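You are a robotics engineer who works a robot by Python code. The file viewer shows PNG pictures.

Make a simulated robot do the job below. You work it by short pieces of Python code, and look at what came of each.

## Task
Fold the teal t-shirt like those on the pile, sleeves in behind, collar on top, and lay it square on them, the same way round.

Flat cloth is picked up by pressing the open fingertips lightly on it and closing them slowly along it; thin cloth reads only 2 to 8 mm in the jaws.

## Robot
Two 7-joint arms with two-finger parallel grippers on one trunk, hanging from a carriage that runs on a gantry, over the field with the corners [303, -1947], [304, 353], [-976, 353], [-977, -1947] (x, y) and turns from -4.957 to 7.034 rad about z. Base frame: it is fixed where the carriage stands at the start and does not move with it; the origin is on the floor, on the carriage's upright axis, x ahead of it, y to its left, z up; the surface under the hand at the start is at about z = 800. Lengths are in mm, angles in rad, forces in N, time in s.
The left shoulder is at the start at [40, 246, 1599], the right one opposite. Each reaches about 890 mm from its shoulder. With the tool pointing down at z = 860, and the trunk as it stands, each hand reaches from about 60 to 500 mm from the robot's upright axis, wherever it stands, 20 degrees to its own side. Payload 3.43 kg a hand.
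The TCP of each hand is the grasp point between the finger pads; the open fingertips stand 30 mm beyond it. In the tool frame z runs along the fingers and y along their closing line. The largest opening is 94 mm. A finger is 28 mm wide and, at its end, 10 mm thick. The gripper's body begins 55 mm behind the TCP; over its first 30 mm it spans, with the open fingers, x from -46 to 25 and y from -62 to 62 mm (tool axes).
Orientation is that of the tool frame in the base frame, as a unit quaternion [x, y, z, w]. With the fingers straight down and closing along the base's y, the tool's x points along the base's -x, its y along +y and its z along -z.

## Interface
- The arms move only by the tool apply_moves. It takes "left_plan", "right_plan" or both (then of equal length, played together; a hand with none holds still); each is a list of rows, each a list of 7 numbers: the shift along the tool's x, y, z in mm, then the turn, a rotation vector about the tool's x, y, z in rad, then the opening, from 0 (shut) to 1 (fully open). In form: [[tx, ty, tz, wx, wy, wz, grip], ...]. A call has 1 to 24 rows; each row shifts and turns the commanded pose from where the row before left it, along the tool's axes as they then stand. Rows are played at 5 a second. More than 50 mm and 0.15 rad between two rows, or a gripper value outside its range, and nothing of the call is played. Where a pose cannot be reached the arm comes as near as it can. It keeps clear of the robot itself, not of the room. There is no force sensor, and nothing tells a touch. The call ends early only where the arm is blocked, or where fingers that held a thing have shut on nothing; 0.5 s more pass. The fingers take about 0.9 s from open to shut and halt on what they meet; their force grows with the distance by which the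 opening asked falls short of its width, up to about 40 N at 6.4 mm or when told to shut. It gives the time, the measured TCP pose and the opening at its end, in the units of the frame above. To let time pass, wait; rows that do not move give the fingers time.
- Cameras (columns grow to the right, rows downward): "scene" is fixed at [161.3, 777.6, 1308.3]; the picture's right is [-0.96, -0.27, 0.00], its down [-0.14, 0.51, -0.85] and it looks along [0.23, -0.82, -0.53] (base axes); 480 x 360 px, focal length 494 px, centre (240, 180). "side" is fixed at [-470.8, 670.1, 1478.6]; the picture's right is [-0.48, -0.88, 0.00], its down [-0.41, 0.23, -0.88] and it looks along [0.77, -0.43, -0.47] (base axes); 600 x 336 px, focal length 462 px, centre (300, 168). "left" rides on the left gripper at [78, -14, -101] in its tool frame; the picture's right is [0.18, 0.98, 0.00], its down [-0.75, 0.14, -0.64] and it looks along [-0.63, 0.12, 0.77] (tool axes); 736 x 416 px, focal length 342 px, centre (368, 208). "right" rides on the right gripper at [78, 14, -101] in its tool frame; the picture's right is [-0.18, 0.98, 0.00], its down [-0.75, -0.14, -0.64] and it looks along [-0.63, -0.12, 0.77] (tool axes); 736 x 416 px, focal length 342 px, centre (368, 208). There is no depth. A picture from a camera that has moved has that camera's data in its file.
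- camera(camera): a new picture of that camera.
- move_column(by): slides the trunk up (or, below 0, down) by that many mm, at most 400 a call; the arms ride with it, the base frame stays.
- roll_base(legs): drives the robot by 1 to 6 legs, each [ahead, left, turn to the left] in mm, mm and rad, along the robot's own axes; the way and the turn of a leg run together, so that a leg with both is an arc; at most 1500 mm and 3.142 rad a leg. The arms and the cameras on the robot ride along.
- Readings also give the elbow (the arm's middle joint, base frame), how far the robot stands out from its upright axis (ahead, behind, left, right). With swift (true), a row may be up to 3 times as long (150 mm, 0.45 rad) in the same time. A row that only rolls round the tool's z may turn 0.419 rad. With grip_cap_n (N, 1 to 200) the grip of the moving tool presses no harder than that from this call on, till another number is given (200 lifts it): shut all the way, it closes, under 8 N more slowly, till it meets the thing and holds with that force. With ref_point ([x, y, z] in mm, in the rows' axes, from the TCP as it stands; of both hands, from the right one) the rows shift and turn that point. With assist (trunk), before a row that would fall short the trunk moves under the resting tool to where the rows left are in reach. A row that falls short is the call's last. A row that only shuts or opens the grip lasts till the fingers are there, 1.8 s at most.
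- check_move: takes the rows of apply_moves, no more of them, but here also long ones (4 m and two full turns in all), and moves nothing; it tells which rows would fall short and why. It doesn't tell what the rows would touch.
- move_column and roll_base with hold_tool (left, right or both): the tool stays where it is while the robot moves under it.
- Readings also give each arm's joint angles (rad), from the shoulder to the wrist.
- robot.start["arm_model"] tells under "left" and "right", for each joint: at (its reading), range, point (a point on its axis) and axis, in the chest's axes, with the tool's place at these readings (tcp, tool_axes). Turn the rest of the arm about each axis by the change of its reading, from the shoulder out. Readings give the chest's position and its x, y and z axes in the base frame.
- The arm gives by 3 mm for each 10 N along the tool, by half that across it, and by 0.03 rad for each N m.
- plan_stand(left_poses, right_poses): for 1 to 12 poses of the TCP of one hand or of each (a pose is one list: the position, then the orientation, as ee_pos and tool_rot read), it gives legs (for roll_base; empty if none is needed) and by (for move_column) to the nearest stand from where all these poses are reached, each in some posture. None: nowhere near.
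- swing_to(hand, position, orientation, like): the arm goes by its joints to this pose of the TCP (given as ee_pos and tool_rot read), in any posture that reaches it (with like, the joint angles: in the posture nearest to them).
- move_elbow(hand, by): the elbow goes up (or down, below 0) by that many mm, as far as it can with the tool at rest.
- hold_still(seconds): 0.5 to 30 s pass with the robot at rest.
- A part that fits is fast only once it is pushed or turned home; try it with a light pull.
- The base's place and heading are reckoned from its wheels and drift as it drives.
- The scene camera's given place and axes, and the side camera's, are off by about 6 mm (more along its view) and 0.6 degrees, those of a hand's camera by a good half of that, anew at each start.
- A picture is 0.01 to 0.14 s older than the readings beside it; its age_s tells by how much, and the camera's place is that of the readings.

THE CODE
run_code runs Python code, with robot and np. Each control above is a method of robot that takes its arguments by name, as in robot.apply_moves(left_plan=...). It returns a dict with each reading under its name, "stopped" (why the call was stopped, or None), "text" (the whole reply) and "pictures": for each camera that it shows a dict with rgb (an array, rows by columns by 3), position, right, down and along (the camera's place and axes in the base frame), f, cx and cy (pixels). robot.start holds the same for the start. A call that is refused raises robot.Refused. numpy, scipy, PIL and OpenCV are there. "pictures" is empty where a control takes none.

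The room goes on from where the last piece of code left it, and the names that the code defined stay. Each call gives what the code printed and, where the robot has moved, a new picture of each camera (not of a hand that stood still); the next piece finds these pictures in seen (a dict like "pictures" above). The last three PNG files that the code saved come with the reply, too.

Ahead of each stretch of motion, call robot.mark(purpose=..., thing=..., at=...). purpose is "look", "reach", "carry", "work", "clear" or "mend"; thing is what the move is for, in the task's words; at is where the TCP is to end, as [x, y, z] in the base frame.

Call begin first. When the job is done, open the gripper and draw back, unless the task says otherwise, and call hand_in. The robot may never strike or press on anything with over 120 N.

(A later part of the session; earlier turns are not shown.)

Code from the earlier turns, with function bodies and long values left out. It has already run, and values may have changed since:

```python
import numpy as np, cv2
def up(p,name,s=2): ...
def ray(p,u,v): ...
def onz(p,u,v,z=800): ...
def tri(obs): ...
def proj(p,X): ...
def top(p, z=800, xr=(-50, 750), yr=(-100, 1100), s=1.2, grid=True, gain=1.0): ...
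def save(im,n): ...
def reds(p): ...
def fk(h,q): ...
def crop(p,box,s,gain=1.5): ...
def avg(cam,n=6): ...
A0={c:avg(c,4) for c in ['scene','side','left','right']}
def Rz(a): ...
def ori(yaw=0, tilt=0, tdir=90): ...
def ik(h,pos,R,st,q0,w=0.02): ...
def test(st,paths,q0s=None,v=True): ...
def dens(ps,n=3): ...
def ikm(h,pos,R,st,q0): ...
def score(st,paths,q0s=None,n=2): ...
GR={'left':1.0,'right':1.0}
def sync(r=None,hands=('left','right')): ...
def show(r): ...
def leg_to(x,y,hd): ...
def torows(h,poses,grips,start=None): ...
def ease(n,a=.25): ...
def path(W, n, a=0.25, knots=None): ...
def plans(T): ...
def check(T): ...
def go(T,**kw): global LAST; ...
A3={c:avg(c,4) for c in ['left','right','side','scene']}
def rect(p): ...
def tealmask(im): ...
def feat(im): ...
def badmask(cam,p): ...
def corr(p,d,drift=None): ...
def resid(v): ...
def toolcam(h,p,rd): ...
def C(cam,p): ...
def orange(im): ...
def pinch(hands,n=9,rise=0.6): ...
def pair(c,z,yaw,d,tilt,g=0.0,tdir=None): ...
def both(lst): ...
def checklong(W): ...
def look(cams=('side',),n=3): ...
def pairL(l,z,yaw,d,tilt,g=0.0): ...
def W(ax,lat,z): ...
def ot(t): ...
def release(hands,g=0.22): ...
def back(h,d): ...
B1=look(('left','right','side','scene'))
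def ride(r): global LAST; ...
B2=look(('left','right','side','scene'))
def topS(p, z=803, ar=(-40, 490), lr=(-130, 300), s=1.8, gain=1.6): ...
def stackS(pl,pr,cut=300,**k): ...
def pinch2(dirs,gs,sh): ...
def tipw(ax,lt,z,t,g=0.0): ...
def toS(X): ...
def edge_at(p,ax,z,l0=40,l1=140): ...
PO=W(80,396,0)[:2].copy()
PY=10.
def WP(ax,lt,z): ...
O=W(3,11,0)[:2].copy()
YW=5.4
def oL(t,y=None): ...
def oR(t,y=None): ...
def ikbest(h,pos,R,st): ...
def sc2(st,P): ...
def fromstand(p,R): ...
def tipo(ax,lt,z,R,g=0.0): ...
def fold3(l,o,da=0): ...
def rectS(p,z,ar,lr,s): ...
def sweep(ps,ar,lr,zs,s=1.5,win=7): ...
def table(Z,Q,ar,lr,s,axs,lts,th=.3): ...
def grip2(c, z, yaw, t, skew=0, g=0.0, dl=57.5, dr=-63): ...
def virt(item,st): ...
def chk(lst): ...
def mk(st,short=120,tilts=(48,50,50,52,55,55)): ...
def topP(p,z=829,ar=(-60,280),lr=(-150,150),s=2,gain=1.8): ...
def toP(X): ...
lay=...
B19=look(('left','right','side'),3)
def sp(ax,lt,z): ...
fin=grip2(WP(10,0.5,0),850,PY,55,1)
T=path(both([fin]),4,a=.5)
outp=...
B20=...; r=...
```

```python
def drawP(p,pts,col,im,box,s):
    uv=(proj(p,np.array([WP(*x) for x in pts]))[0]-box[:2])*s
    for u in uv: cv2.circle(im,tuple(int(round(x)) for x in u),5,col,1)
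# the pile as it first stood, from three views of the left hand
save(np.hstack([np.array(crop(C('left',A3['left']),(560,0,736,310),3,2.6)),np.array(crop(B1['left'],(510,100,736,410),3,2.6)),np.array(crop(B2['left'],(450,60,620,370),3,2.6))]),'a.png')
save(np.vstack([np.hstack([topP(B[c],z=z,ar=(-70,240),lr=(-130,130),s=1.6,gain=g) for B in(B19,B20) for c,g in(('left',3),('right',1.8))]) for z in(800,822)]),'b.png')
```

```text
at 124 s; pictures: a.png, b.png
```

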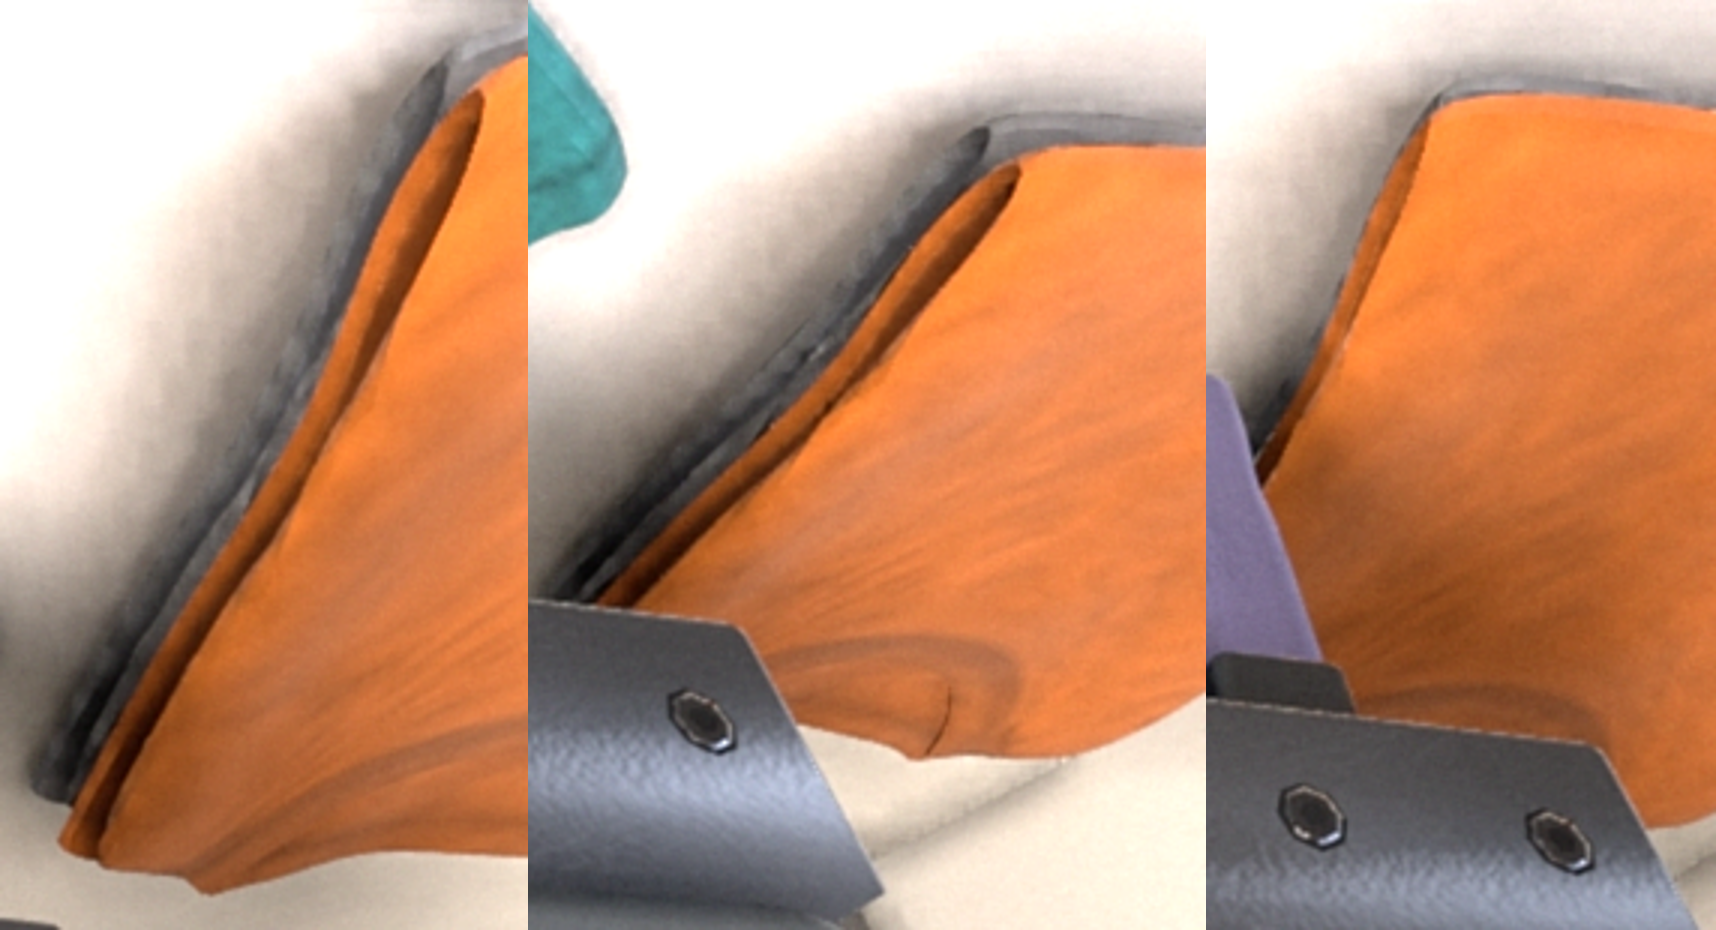

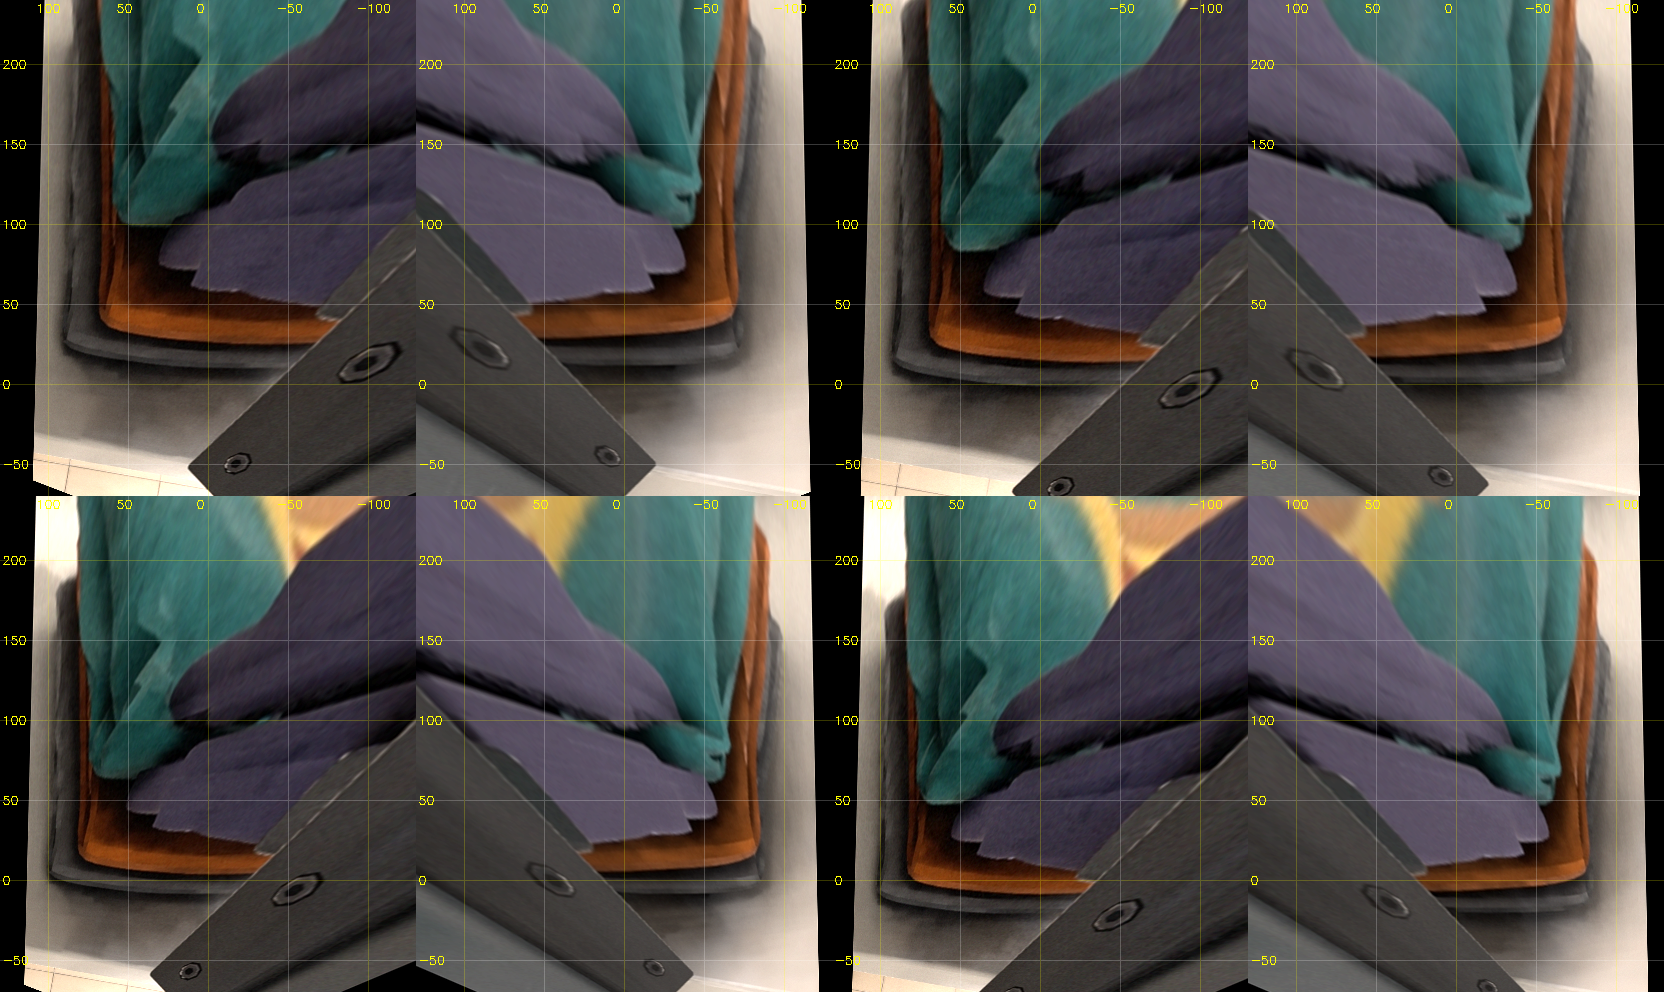

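```python
upw=[grip2(WP(a,0,0),z,PY,t,1.5) for a,z,t in[(35,873,54),(110,938,52),(188,1002,50),(211,1032,50)]]
T=path(both(upw),15,a=.25);r=check(T)
if 'every row' in r['text']:
    robot.mark(purpose='mend',thing='folded teal t-shirt',at=[float(x) for x in grip2(WP(-2,0,0),853,PY,55)[0][0]])
    r=go(T)
    B21=look(('left','right'),1)
    save(np.hstack([topP(B21['left'],z=829,ar=(0,300),gain=2.6),topP(B21['right'],z=829,ar=(0,300))]),'a.png')
```

```text
left_plan max step 22.5 mm 0.009 rad
right_plan max step 22.5 mm 0.009 rad
every row is in reach
t 127.9 stopped None base [-246.6, 344.0, 0.377] chest z 1413.5
  left [321.9, 775.0, 1053.0] d [-0.8 -0.4  1.7] dR [ 0.002 -0.004 -0.005] gap 6.5 q [0.354, -0.077, 0.056, 1.492, -0.216, -0.977, -1.614] el [-152.0, 620.0, 1107.0]
  right [338.8, 656.3, 1050.9] d [-1.8  0.1 -0.4] dR [ 0.002 -0.007  0.003] gap 7.1 q [0.911, -0.063, -1.285, 1.061, 0.077, -1.279, -0.229] el [118.0, 279.0, 1214.0]
at 129 s; pictures: scene, right, left, side, a.png
```

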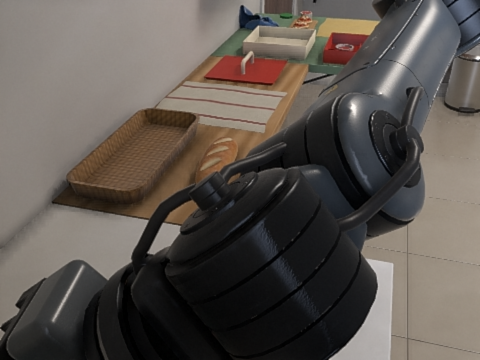

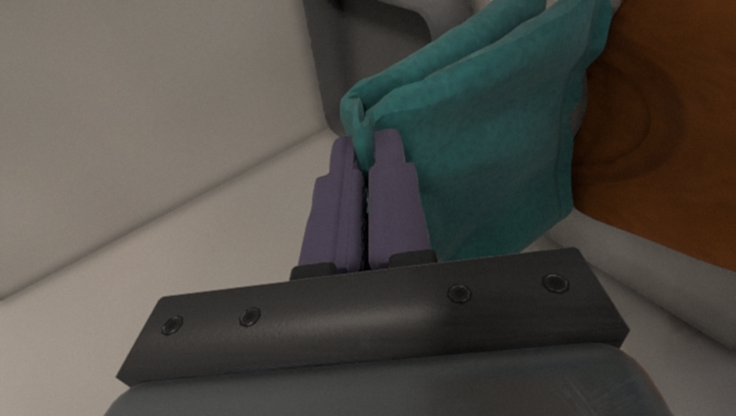

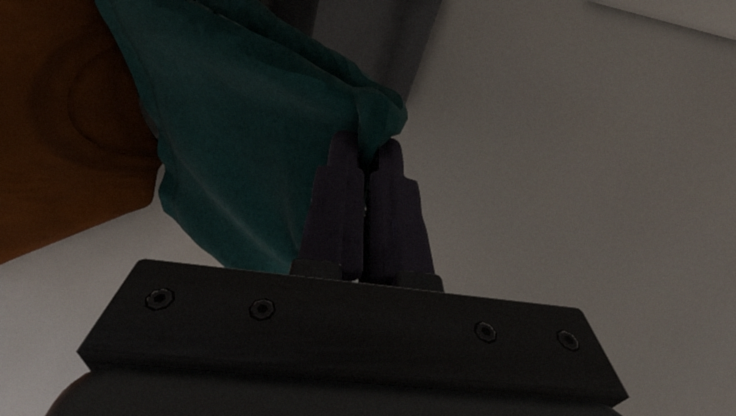

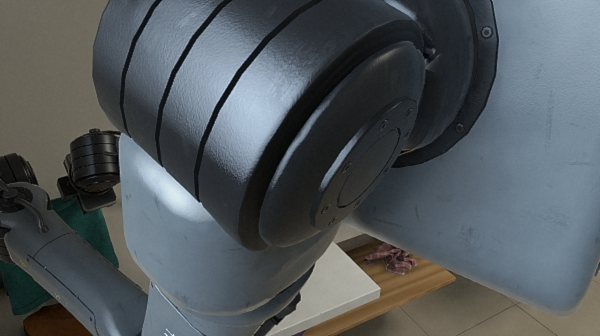

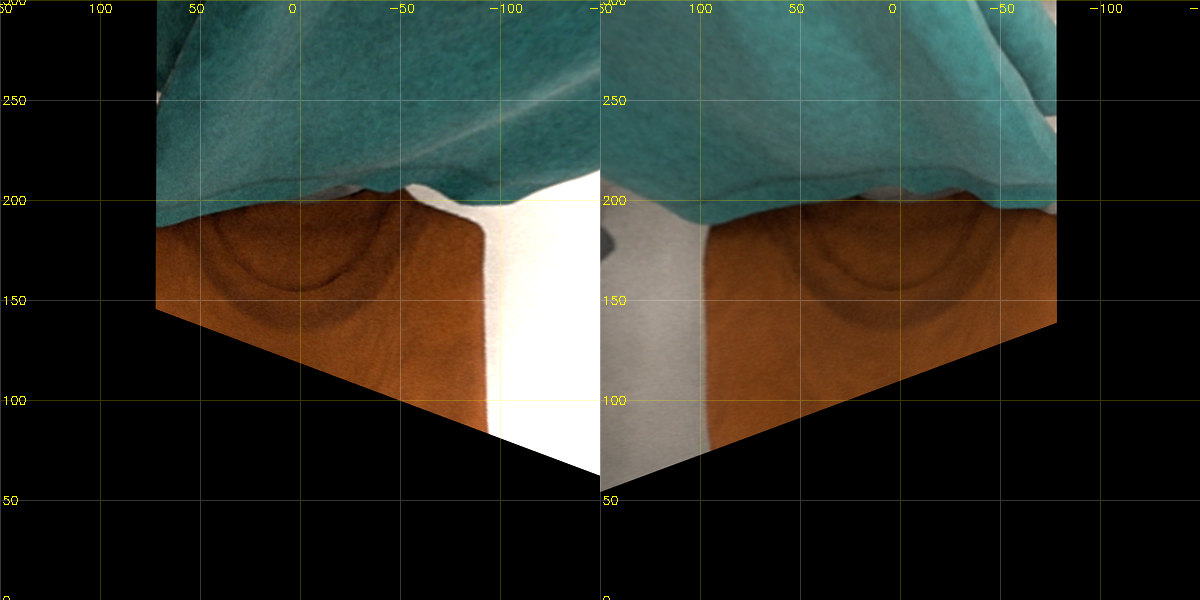

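```python
lay=[grip2(WP(a,l,0),z,PY,t,sk) for a,l,z,t,sk in[(203,3,1019,50,1),(184,3.5,999,50,1),(97,3,934,52,1),(21,2,870,54,1),(-2,1.5,852,55,1)]]
T=path(both(lay),19,a=.22);r=check(T)
if 'every row' in r['text']:
    r=go(T)
    B22=look(('left','right','side'),2)
    save(np.vstack([np.array(crop(B22['left'],(200,0,600,280),2,2.8)),np.array(crop(B22['right'],(150,0,550,280),2,1.8))]),'a.png')
    crop(B22['side'],(0,245,170,336),8,2.2).save('b.png')
    save(np.hstack([topP(B22['left'],z=822,gain=2.8),topP(B22['right'],z=822),topP(B22['side'],z=852)]),'c.png')
```

```text
left_plan max step 17.8 mm 0.008 rad
right_plan max step 17.8 mm 0.008 rad
every row is in reach
t 134.3 stopped None base [-246.6, 344.0, 0.377] chest z 1413.8
  left [110.5, 740.6, 871.0] d [-0.1  1.1  1.8] dR [ 0.006 -0.002 -0.001] gap 6.5 q [-0.272, -0.058, 0.175, 1.653, -0.34, -0.429, -1.665] el [-349.0, 553.0, 1079.0]
  right [129.4, 622.0, 868.5] d [-0.1  1.5 -0.7] dR [ 0.008 -0.005  0.002] gap 7.4 q [0.709, -0.195, -1.983, 0.967, 0.449, -1.374, 0.106] el [39.0, 293.0, 1157.0]
at 138 s; pictures: scene, right, left, side, a.png, b.png, c.png
```

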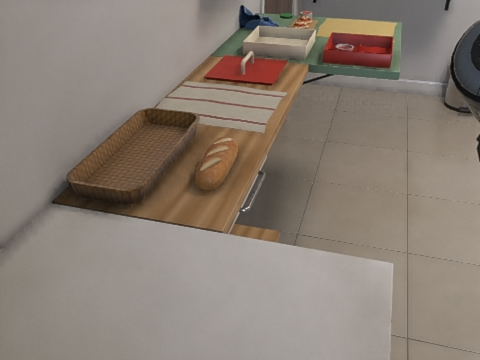

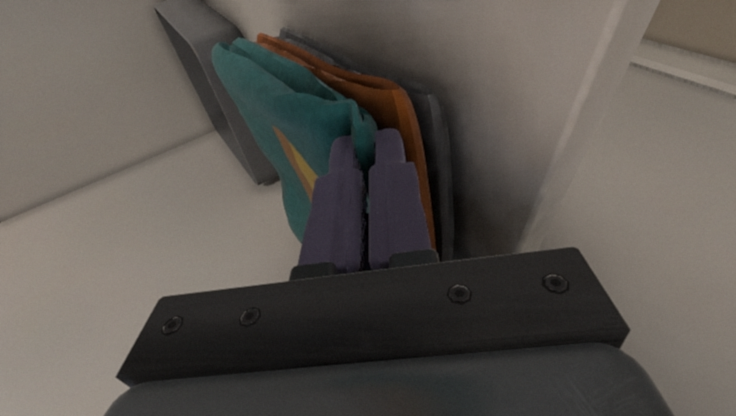

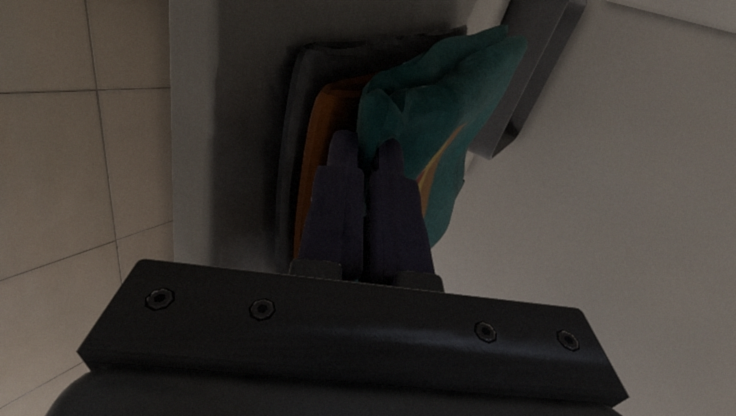

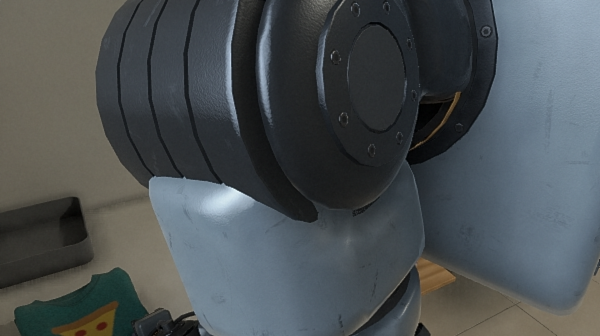

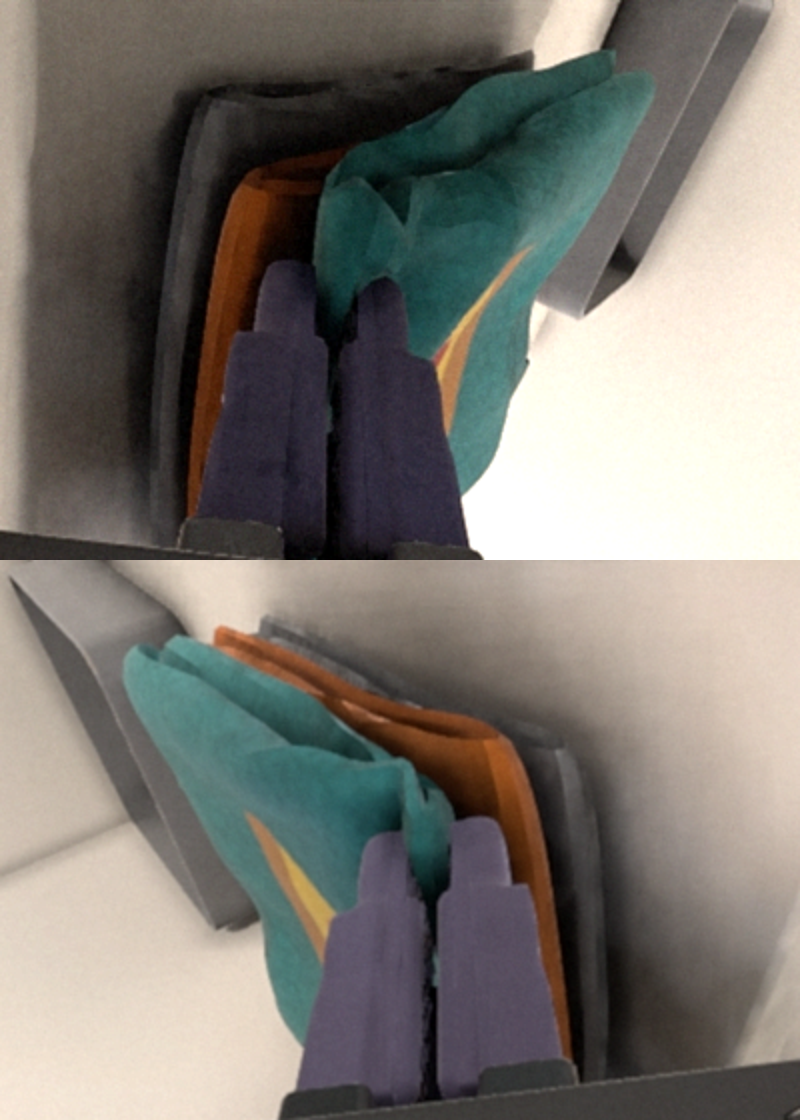

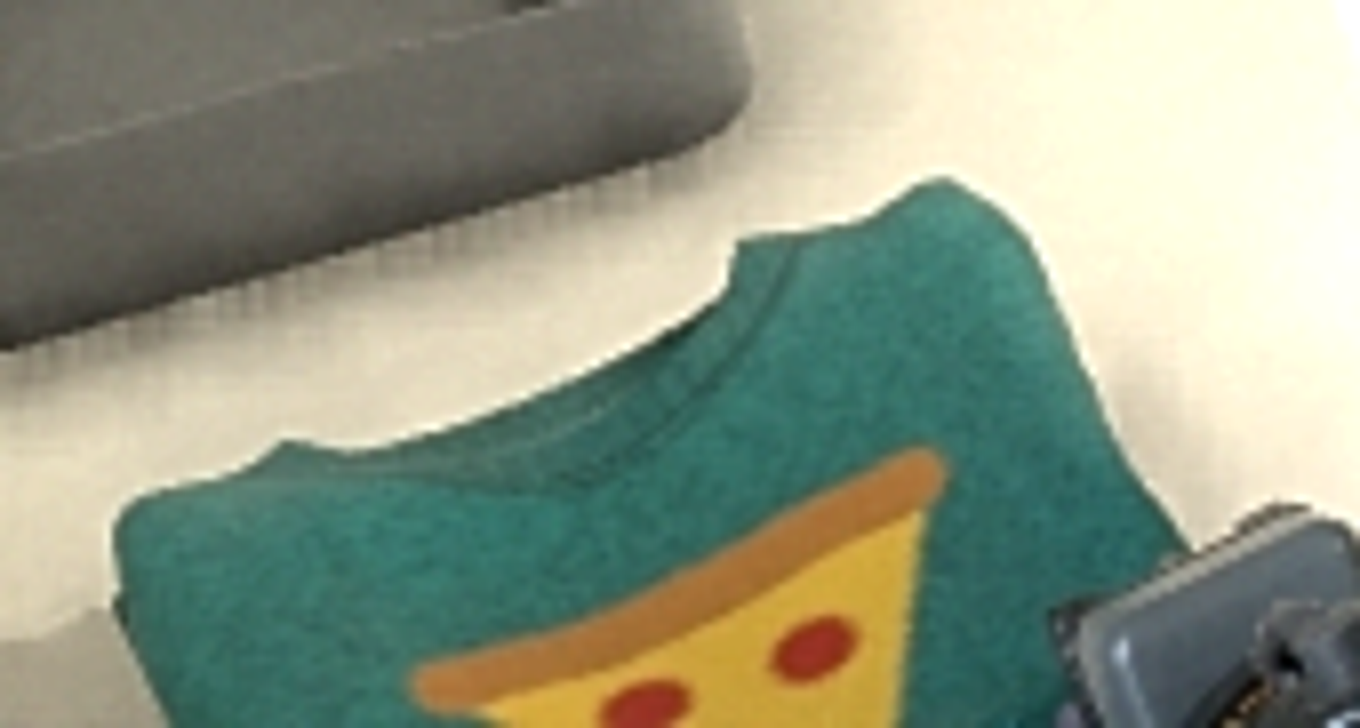

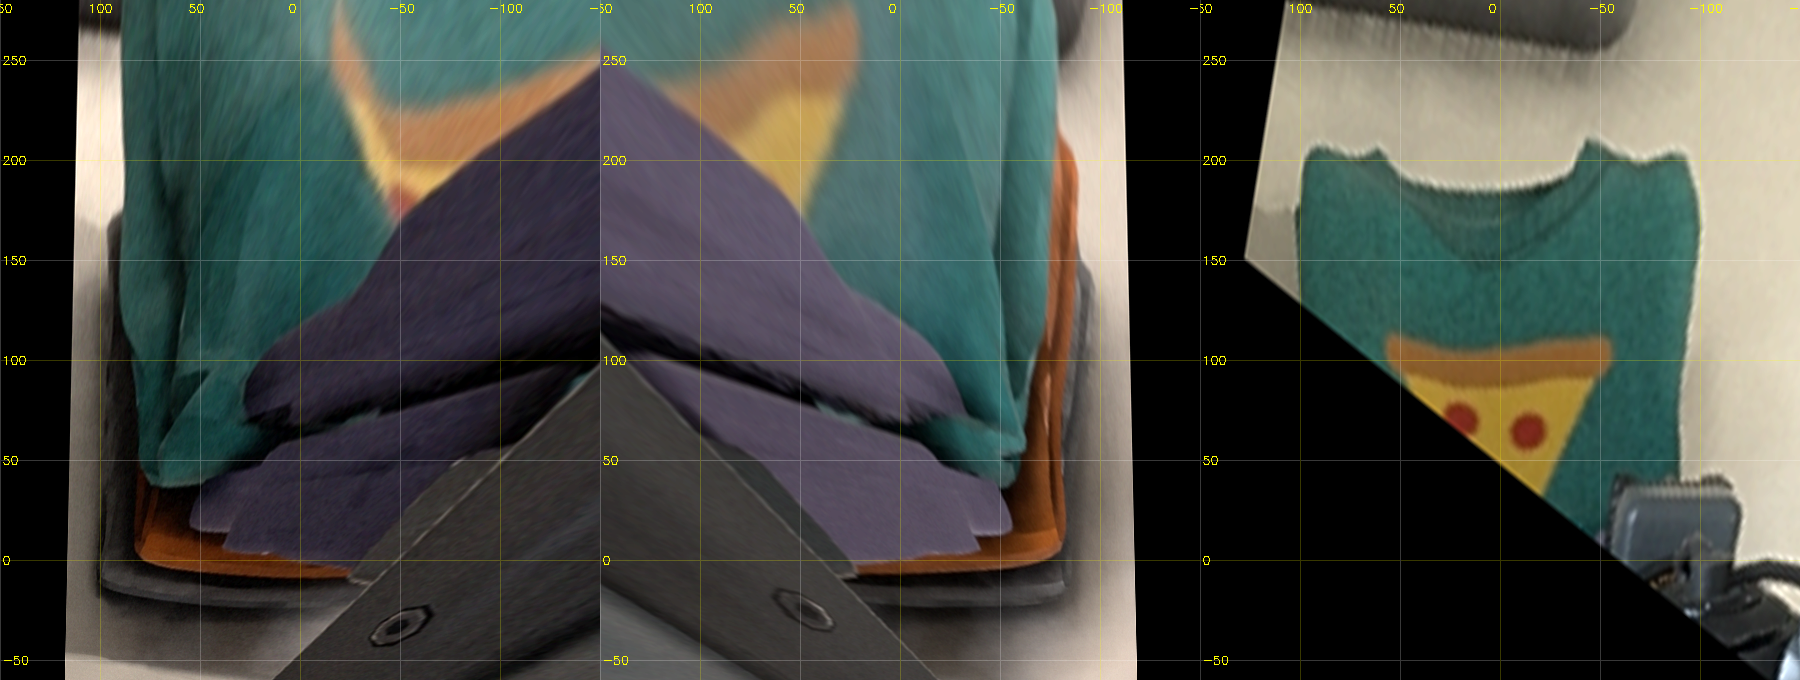

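```python
outp=[grip2(WP(-32,1.5,0),868,PY,55,1,.32),grip2(WP(-56,0,0),915,PY,46,1,.6),grip2(WP(-50,-6,0),1015,PY,30,1,1.0,dl=70,dr=-80)]
GRs=dict(GR);GR.update(left=.32,right=.32);T=path(both(outp),14,a=.35,knots=np.array([0,.25,.55,1]));GR.update(GRs);r=check(T)
if 'every row' in r['text']:
    robot.mark(purpose='clear',thing='folded teal t-shirt',at=[float(x) for x in outp[-1][0][0]])
    release(['left','right'],.32)
    r=go(T)
    B23=look(('left','right','side'),3)
    save(np.hstack([topP(B23['left'],z=845,gain=2.6),topP(B23['right'],z=845),topP(B23['side'],z=850)]),'c.png')
    save(np.vstack([np.array(crop(B23['left'],(150,0,650,280),2,2.6)),np.array(crop(B23['right'],(100,0,600,280),2,1.8))]),'a.png')
```

```text
left_plan max step 21.6 mm 0.059 rad
right_plan max step 22.0 mm 0.059 rad
right hand would fall short: row 13 (row 13: the arm would meet the robot's body; short by 13.0 mm and 0.035 rad; the last pose is in reach with the trunk moved by 50.0 mm; with assist the robot looks for a place from which the rows are in reach)
at 143 s; pictures: scene, side
```

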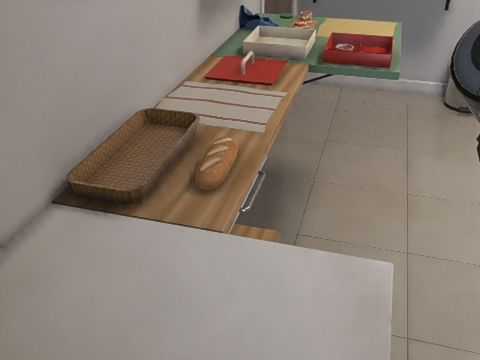

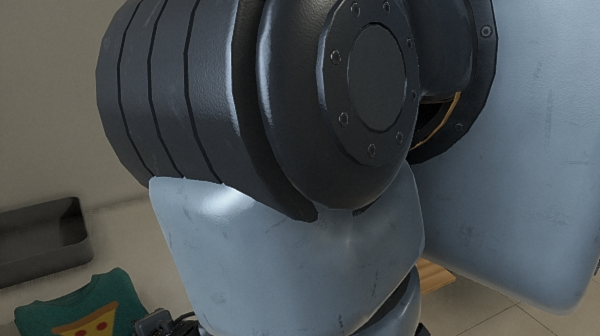

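```python
outp=[grip2(WP(-32,1.5,0),868,PY,55,1,.32),grip2(WP(-52,0,0),912,PY,48,1,.6),grip2(WP(-40,-8,0),995,PY,36,1,1.0,dl=62,dr=-100)]
GRs=dict(GR);GR.update(left=.32,right=.32);T=path(both(outp),13,a=.35,knots=np.array([0,.27,.58,1]));GR.update(GRs);r=check(T)
if 'every row' in r['text']:
    robot.mark(purpose='clear',thing='folded teal t-shirt',at=[float(x) for x in outp[-1][0][0]])
    release(['left','right'],.32)
    r=go(T)
    B23=look(('left','right','side'),3)
    save(np.hstack([topP(B23['left'],z=845,gain=2.6),topP(B23['right'],z=845),topP(B23['side'],z=850)]),'c.png')
    save(np.vstack([np.array(crop(B23['left'],(150,0,650,280),2,2.6)),np.array(crop(B23['right'],(100,0,600,280),2,1.8))]),'a.png')
```

```text
left_plan max step 20.6 mm 0.051 rad
right_plan max step 23.5 mm 0.051 rad
every row is in reach
t 145.0 stopped None base [-246.6, 344.0, 0.377] chest z 1413.8
  left [109.6, 740.5, 870.5] d [-1.   1.   1.3] dR [ 0.004 -0.001 -0.002] gap 29.4 q [-0.272, -0.058, 0.175, 1.653, -0.34, -0.428, -1.663] el [-349.0, 553.0, 1079.0]
  right [128.3, 621.7, 867.5] d [-1.2  1.2 -1.7] dR [ 0.008 -0.004  0.004] gap 30.4 q [0.707, -0.197, -1.984, 0.963, 0.449, -1.372, 0.108] el [38.0, 293.0, 1157.0]
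t 148.0 stopped None base [-246.6, 344.0, 0.377] chest z 1413.3
  left [79.6, 729.6, 1020.5] d [-1.3  0.4  1.2] dR [ 0.004  0.002 -0.003] gap 92.7 q [-0.155, -0.22, 0.354, 2.152, -0.904, -1.311, -1.265] el [-295.0, 522.0, 1080.0]
  right [105.5, 570.0, 1017.6] d [-1.5  0.7 -1.7] dR [ 0.003 -0.008  0.005] gap 92.1 q [0.703, 0.112, -1.552, 1.74, 0.407, -1.761, -0.267] el [92.0, 206.0, 1154.0]
at 148 s; pictures: scene, right, left, side, c.png, a.png
```

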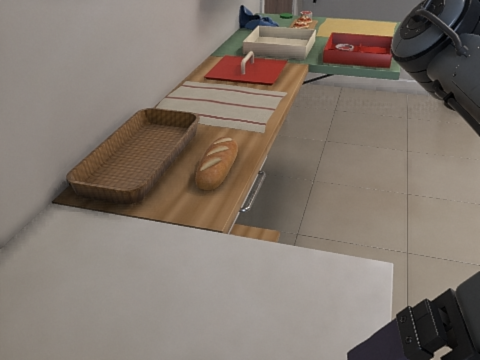

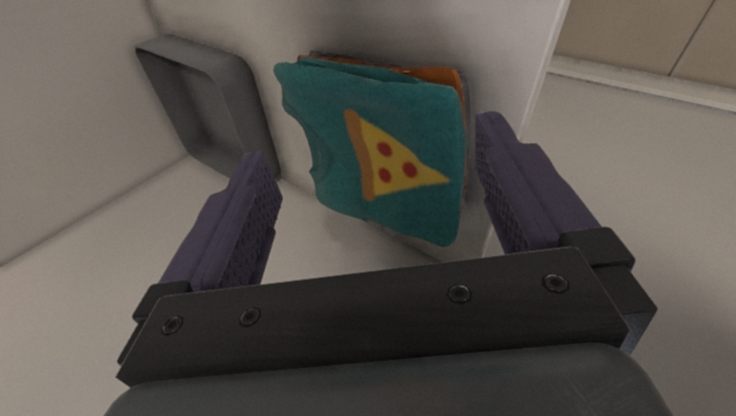

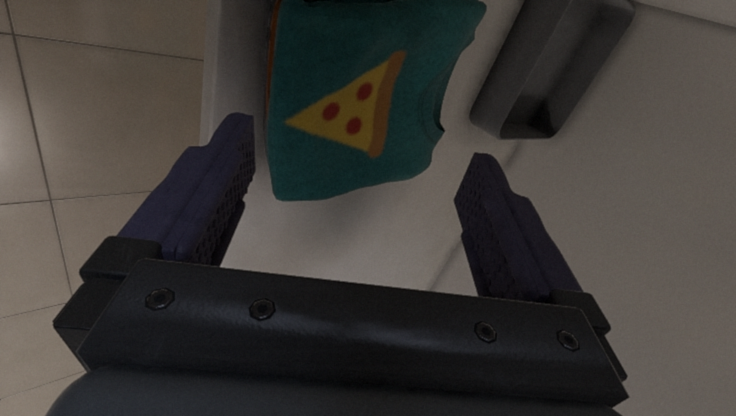

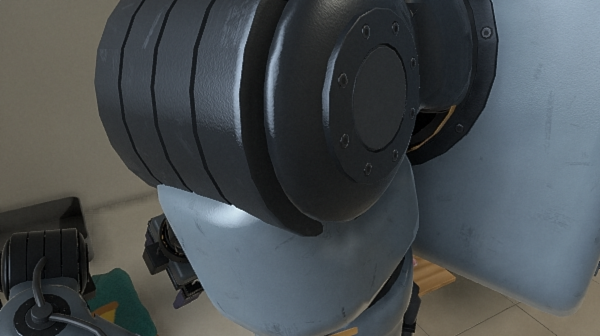

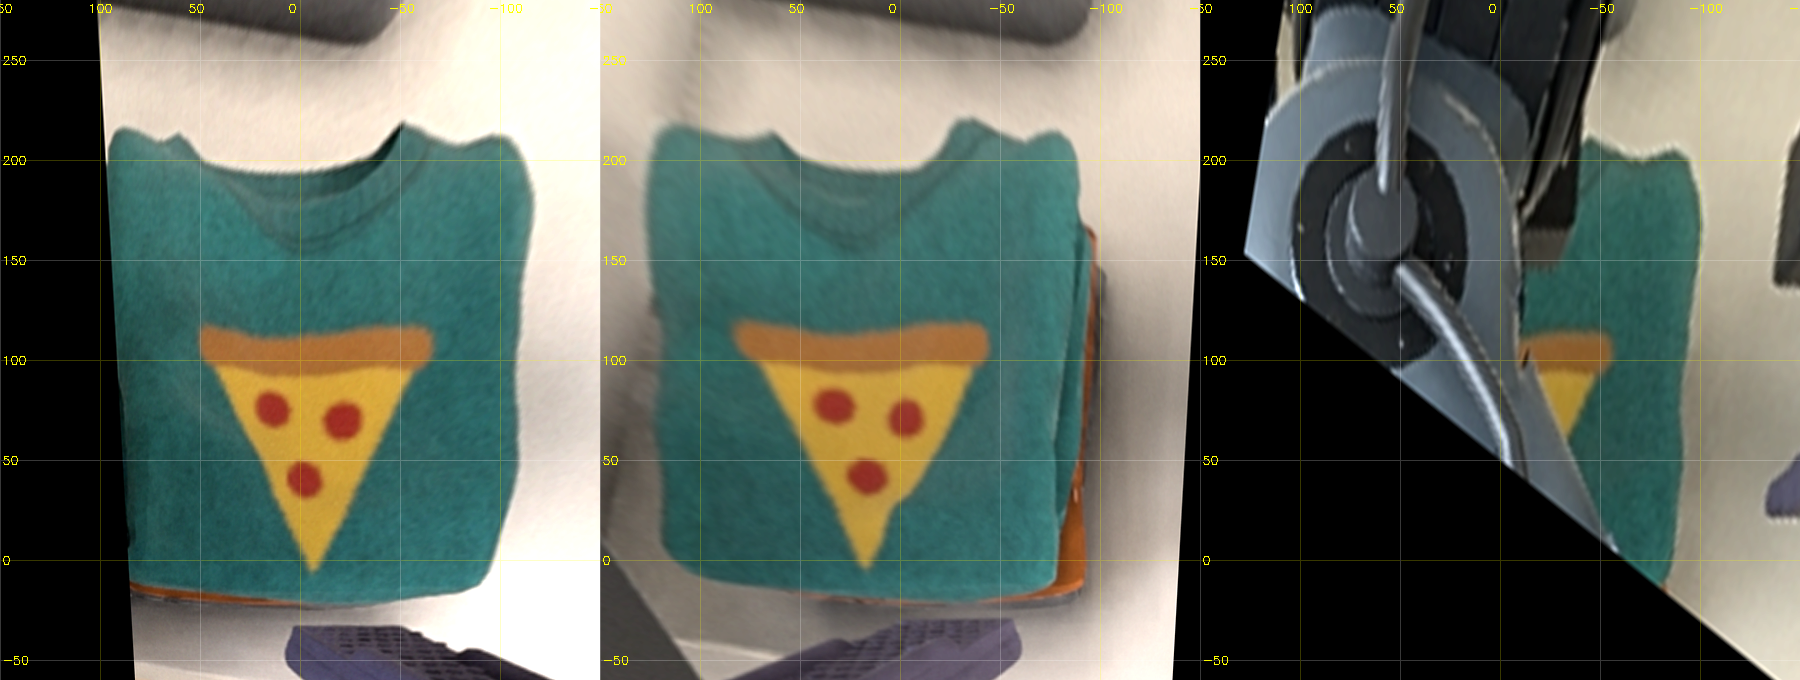

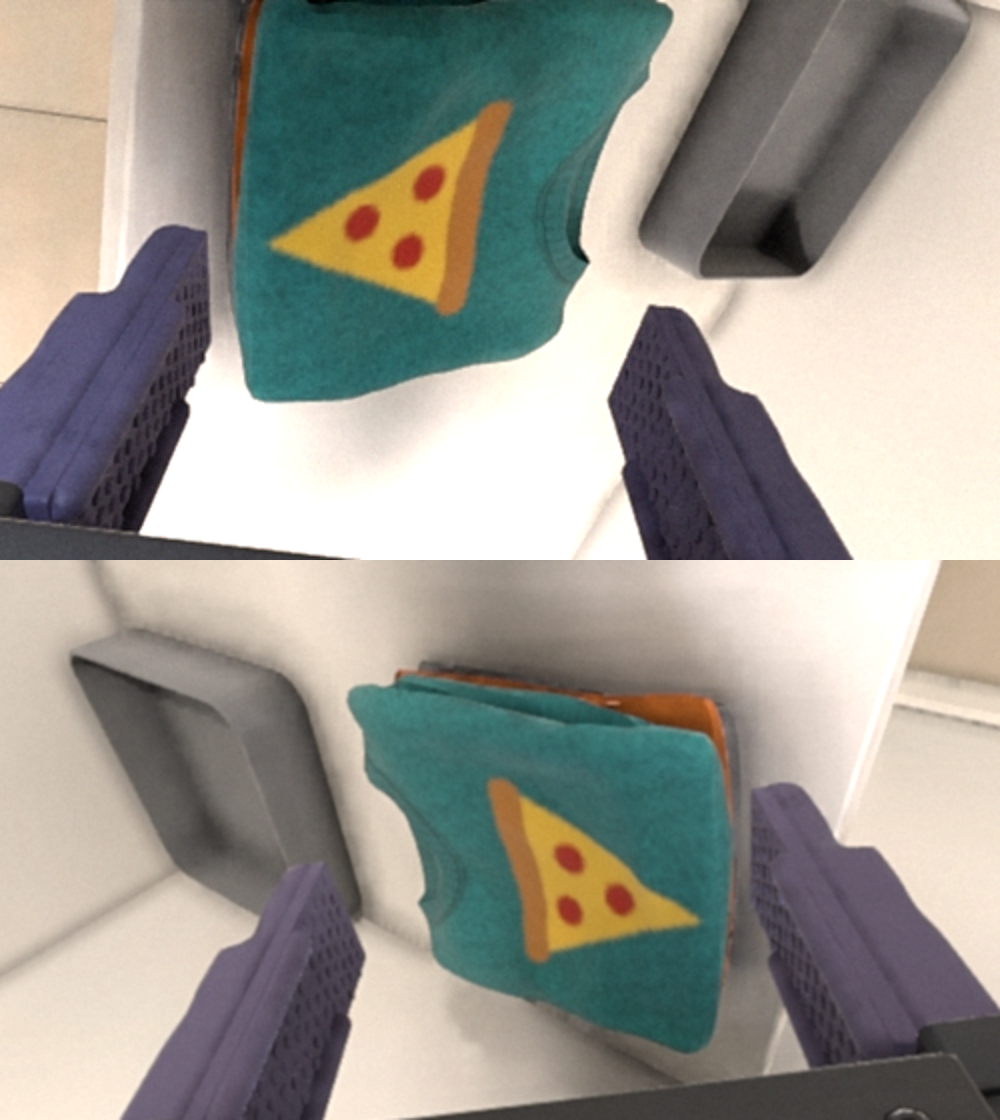

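```python
Os,YWs=O.copy(),YW;O=PO.copy();YW=PY
ar,lr=(-40,250),(-125,125)
Z,Q=sweep([B23['left'],B23['right']],ar,lr,np.arange(825,885,.75),win=9)
table(Z,Q,ar,lr,1.5,range(200,-20,-15),range(90,-91,-15),th=.25)
O,YW=Os,YWs
def Lp(x,y): return (B23['left'],150+x/2,y/2)
def Rp(x,y): return (B23['right'],100+x/2,(y-560)/2)
for nm,a,b in[('pizza tip',(270,244),(700,921)),('pepperoni',(362,222),(620,900)),('pep L',(429,182),(570,911)),('pep R',(407,251),(568,858)),('crust L',(502,106),(538,957)),('crust R',(450,311),(499,785)),('collar tip R',(588,262),(368,778)),('collar tip L',(649,75),(420,903)),('shoulder R',(558,335),(349,693)),('shoulder L',(671,12),(440,963)),('fold R',(255,398),(708,738))]:
    X,e=tri([Lp(*a),Rp(*b)]);print(nm,toP(X).round(0),e)
k=dict(ar=(-50,250),lr=(-130,130),s=2.2)
im=np.hstack([topP(B23['left'],z=856,gain=2.6,**k),topP(B23['right'],z=856,**k),topP(B23['right'],z=824,**k)])
for off in(0,1,2):
    pts=np.array([(-9,92),(-9,-92),(190,-92),(210,-48),(199,2),(210,52),(190,96)]);uv=np.c_[(130-pts[:,1])*2.2+off*572,(250-pts[:,0])*2.2];cv2.polylines(im,[uv.astype(int)],True,(255,0,255),1)
save(im,'a.png')
# the other things, against the start
a,b=A0['scene']['rgb'],avg('scene',2)['rgb'];save(np.hstack([a,b]),'b.png')
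```

```text
90    75    60    45    30    15     0   -15   -30   -45   -60   -75   -90
 200     .   836     .     .     .     .     .     .     .   847   847     .     .
 185   837     .     .     .     .   844     .     .   850     .     .     .     .
 170     .     .     .   857     .   854   859     .     .   866   846     .   862
 155     .   870   868   867   866   862   867   868   868   868   870   872     .
 140     .   880   868   867   863   862   866   867   868   868     .   872     .
 125     .   870   868   863   860   860   862   864   866   866   866   872     .
 110     .   871   867   860   859   860   860   862   863   863   864   872     .
  95     .   872     .   874     .     .     .     .     .     .   864   869   859
  80     .   873   868     .     .     .     .     .     .     .   864     .   859
  65     .     .     .     .     .     .     .     .     .   859   865   830   860
  50   866     .   872   863     .     .     .     .     .     .     .   872     .
  35     .   873   872   841     .     .     .     .   860     .     .   872     .
  20     .   870   867   866   863     .     .     .   865   866   870   872     .
   5     .   868   867   866   863     .     .   863   865   865   880   870     .
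 -10     .     .   866   865   863   862     .   862   862   862   863   862     .
pizza tip [-13.   3. 862.] [0.3, 0.3]
pepperoni [ 32.   5. 858.] [0.5, 0.5]
pep L [ 65.  21. 858.] [0.5, 0.5]
pep R [ 60. -13. 857.] [0.9, 0.9]
crust L [ 90.  56. 866.] [0.4, 0.4]
crust R [ 92. -51. 862.] [0.8, 0.8]
collar tip R [199. -41. 859.] [0.9, 0.9]
collar tip L [212.  62. 845.] [0.2, 0.2]
shoulder R [190. -91. 860.] [0.8, 0.8]
shoulder L [188.  96. 863.] [0.0, 0.0]
fold R [-16. -81. 855.] [0.2, 0.2]
at 148 s; pictures: a.png, b.png
```

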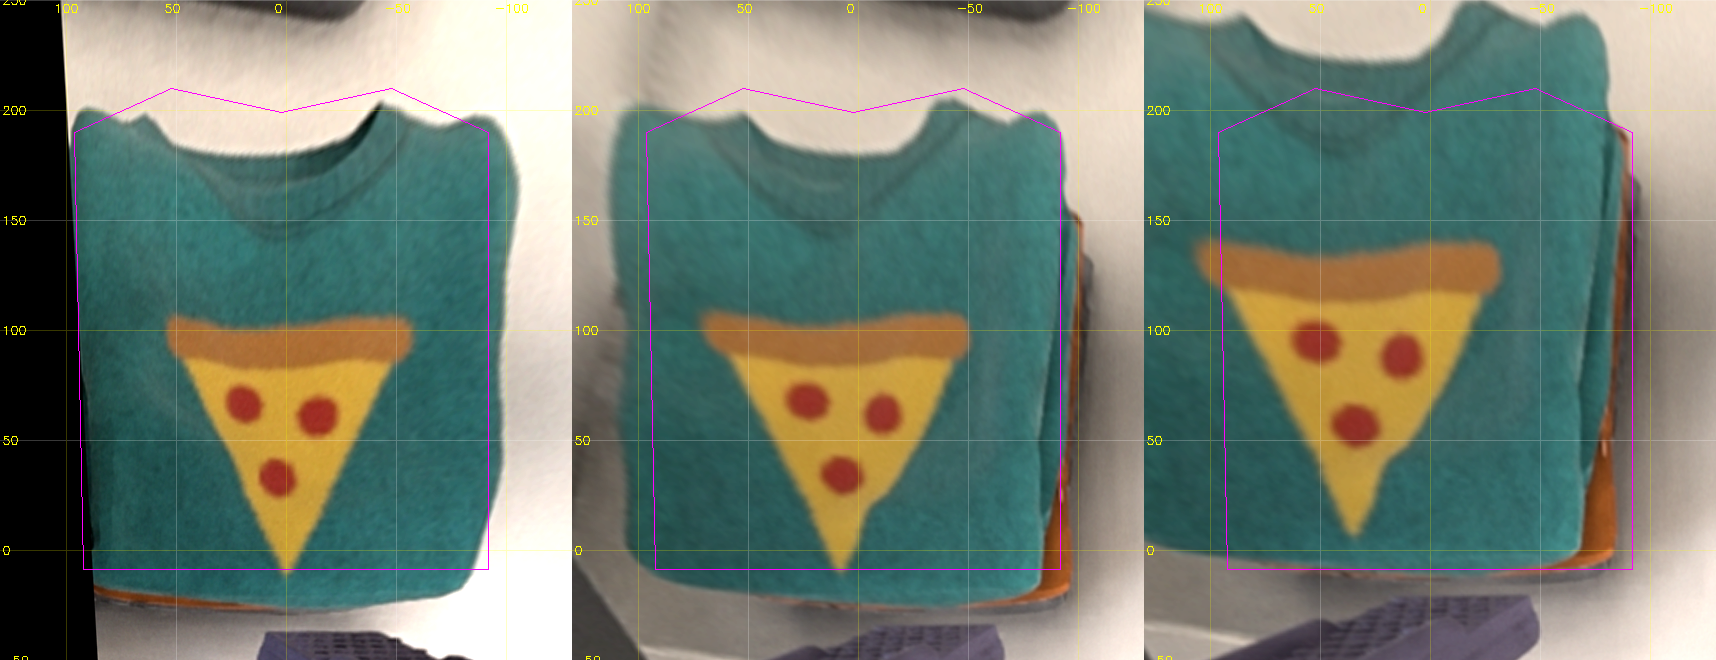

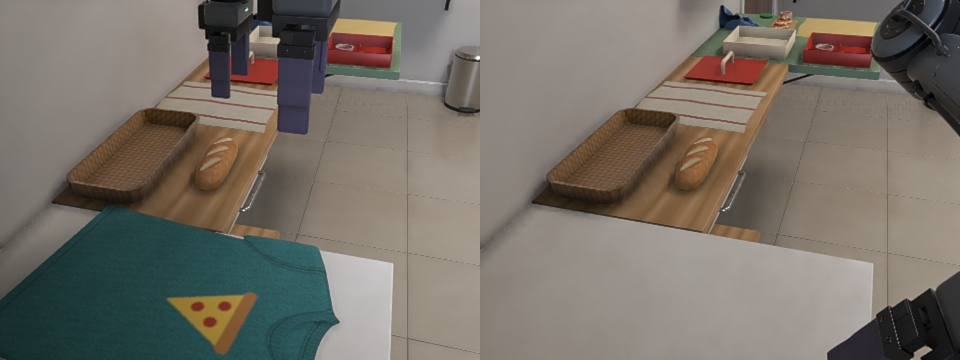

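Request:
hand_in()

```text
Handed in.
```

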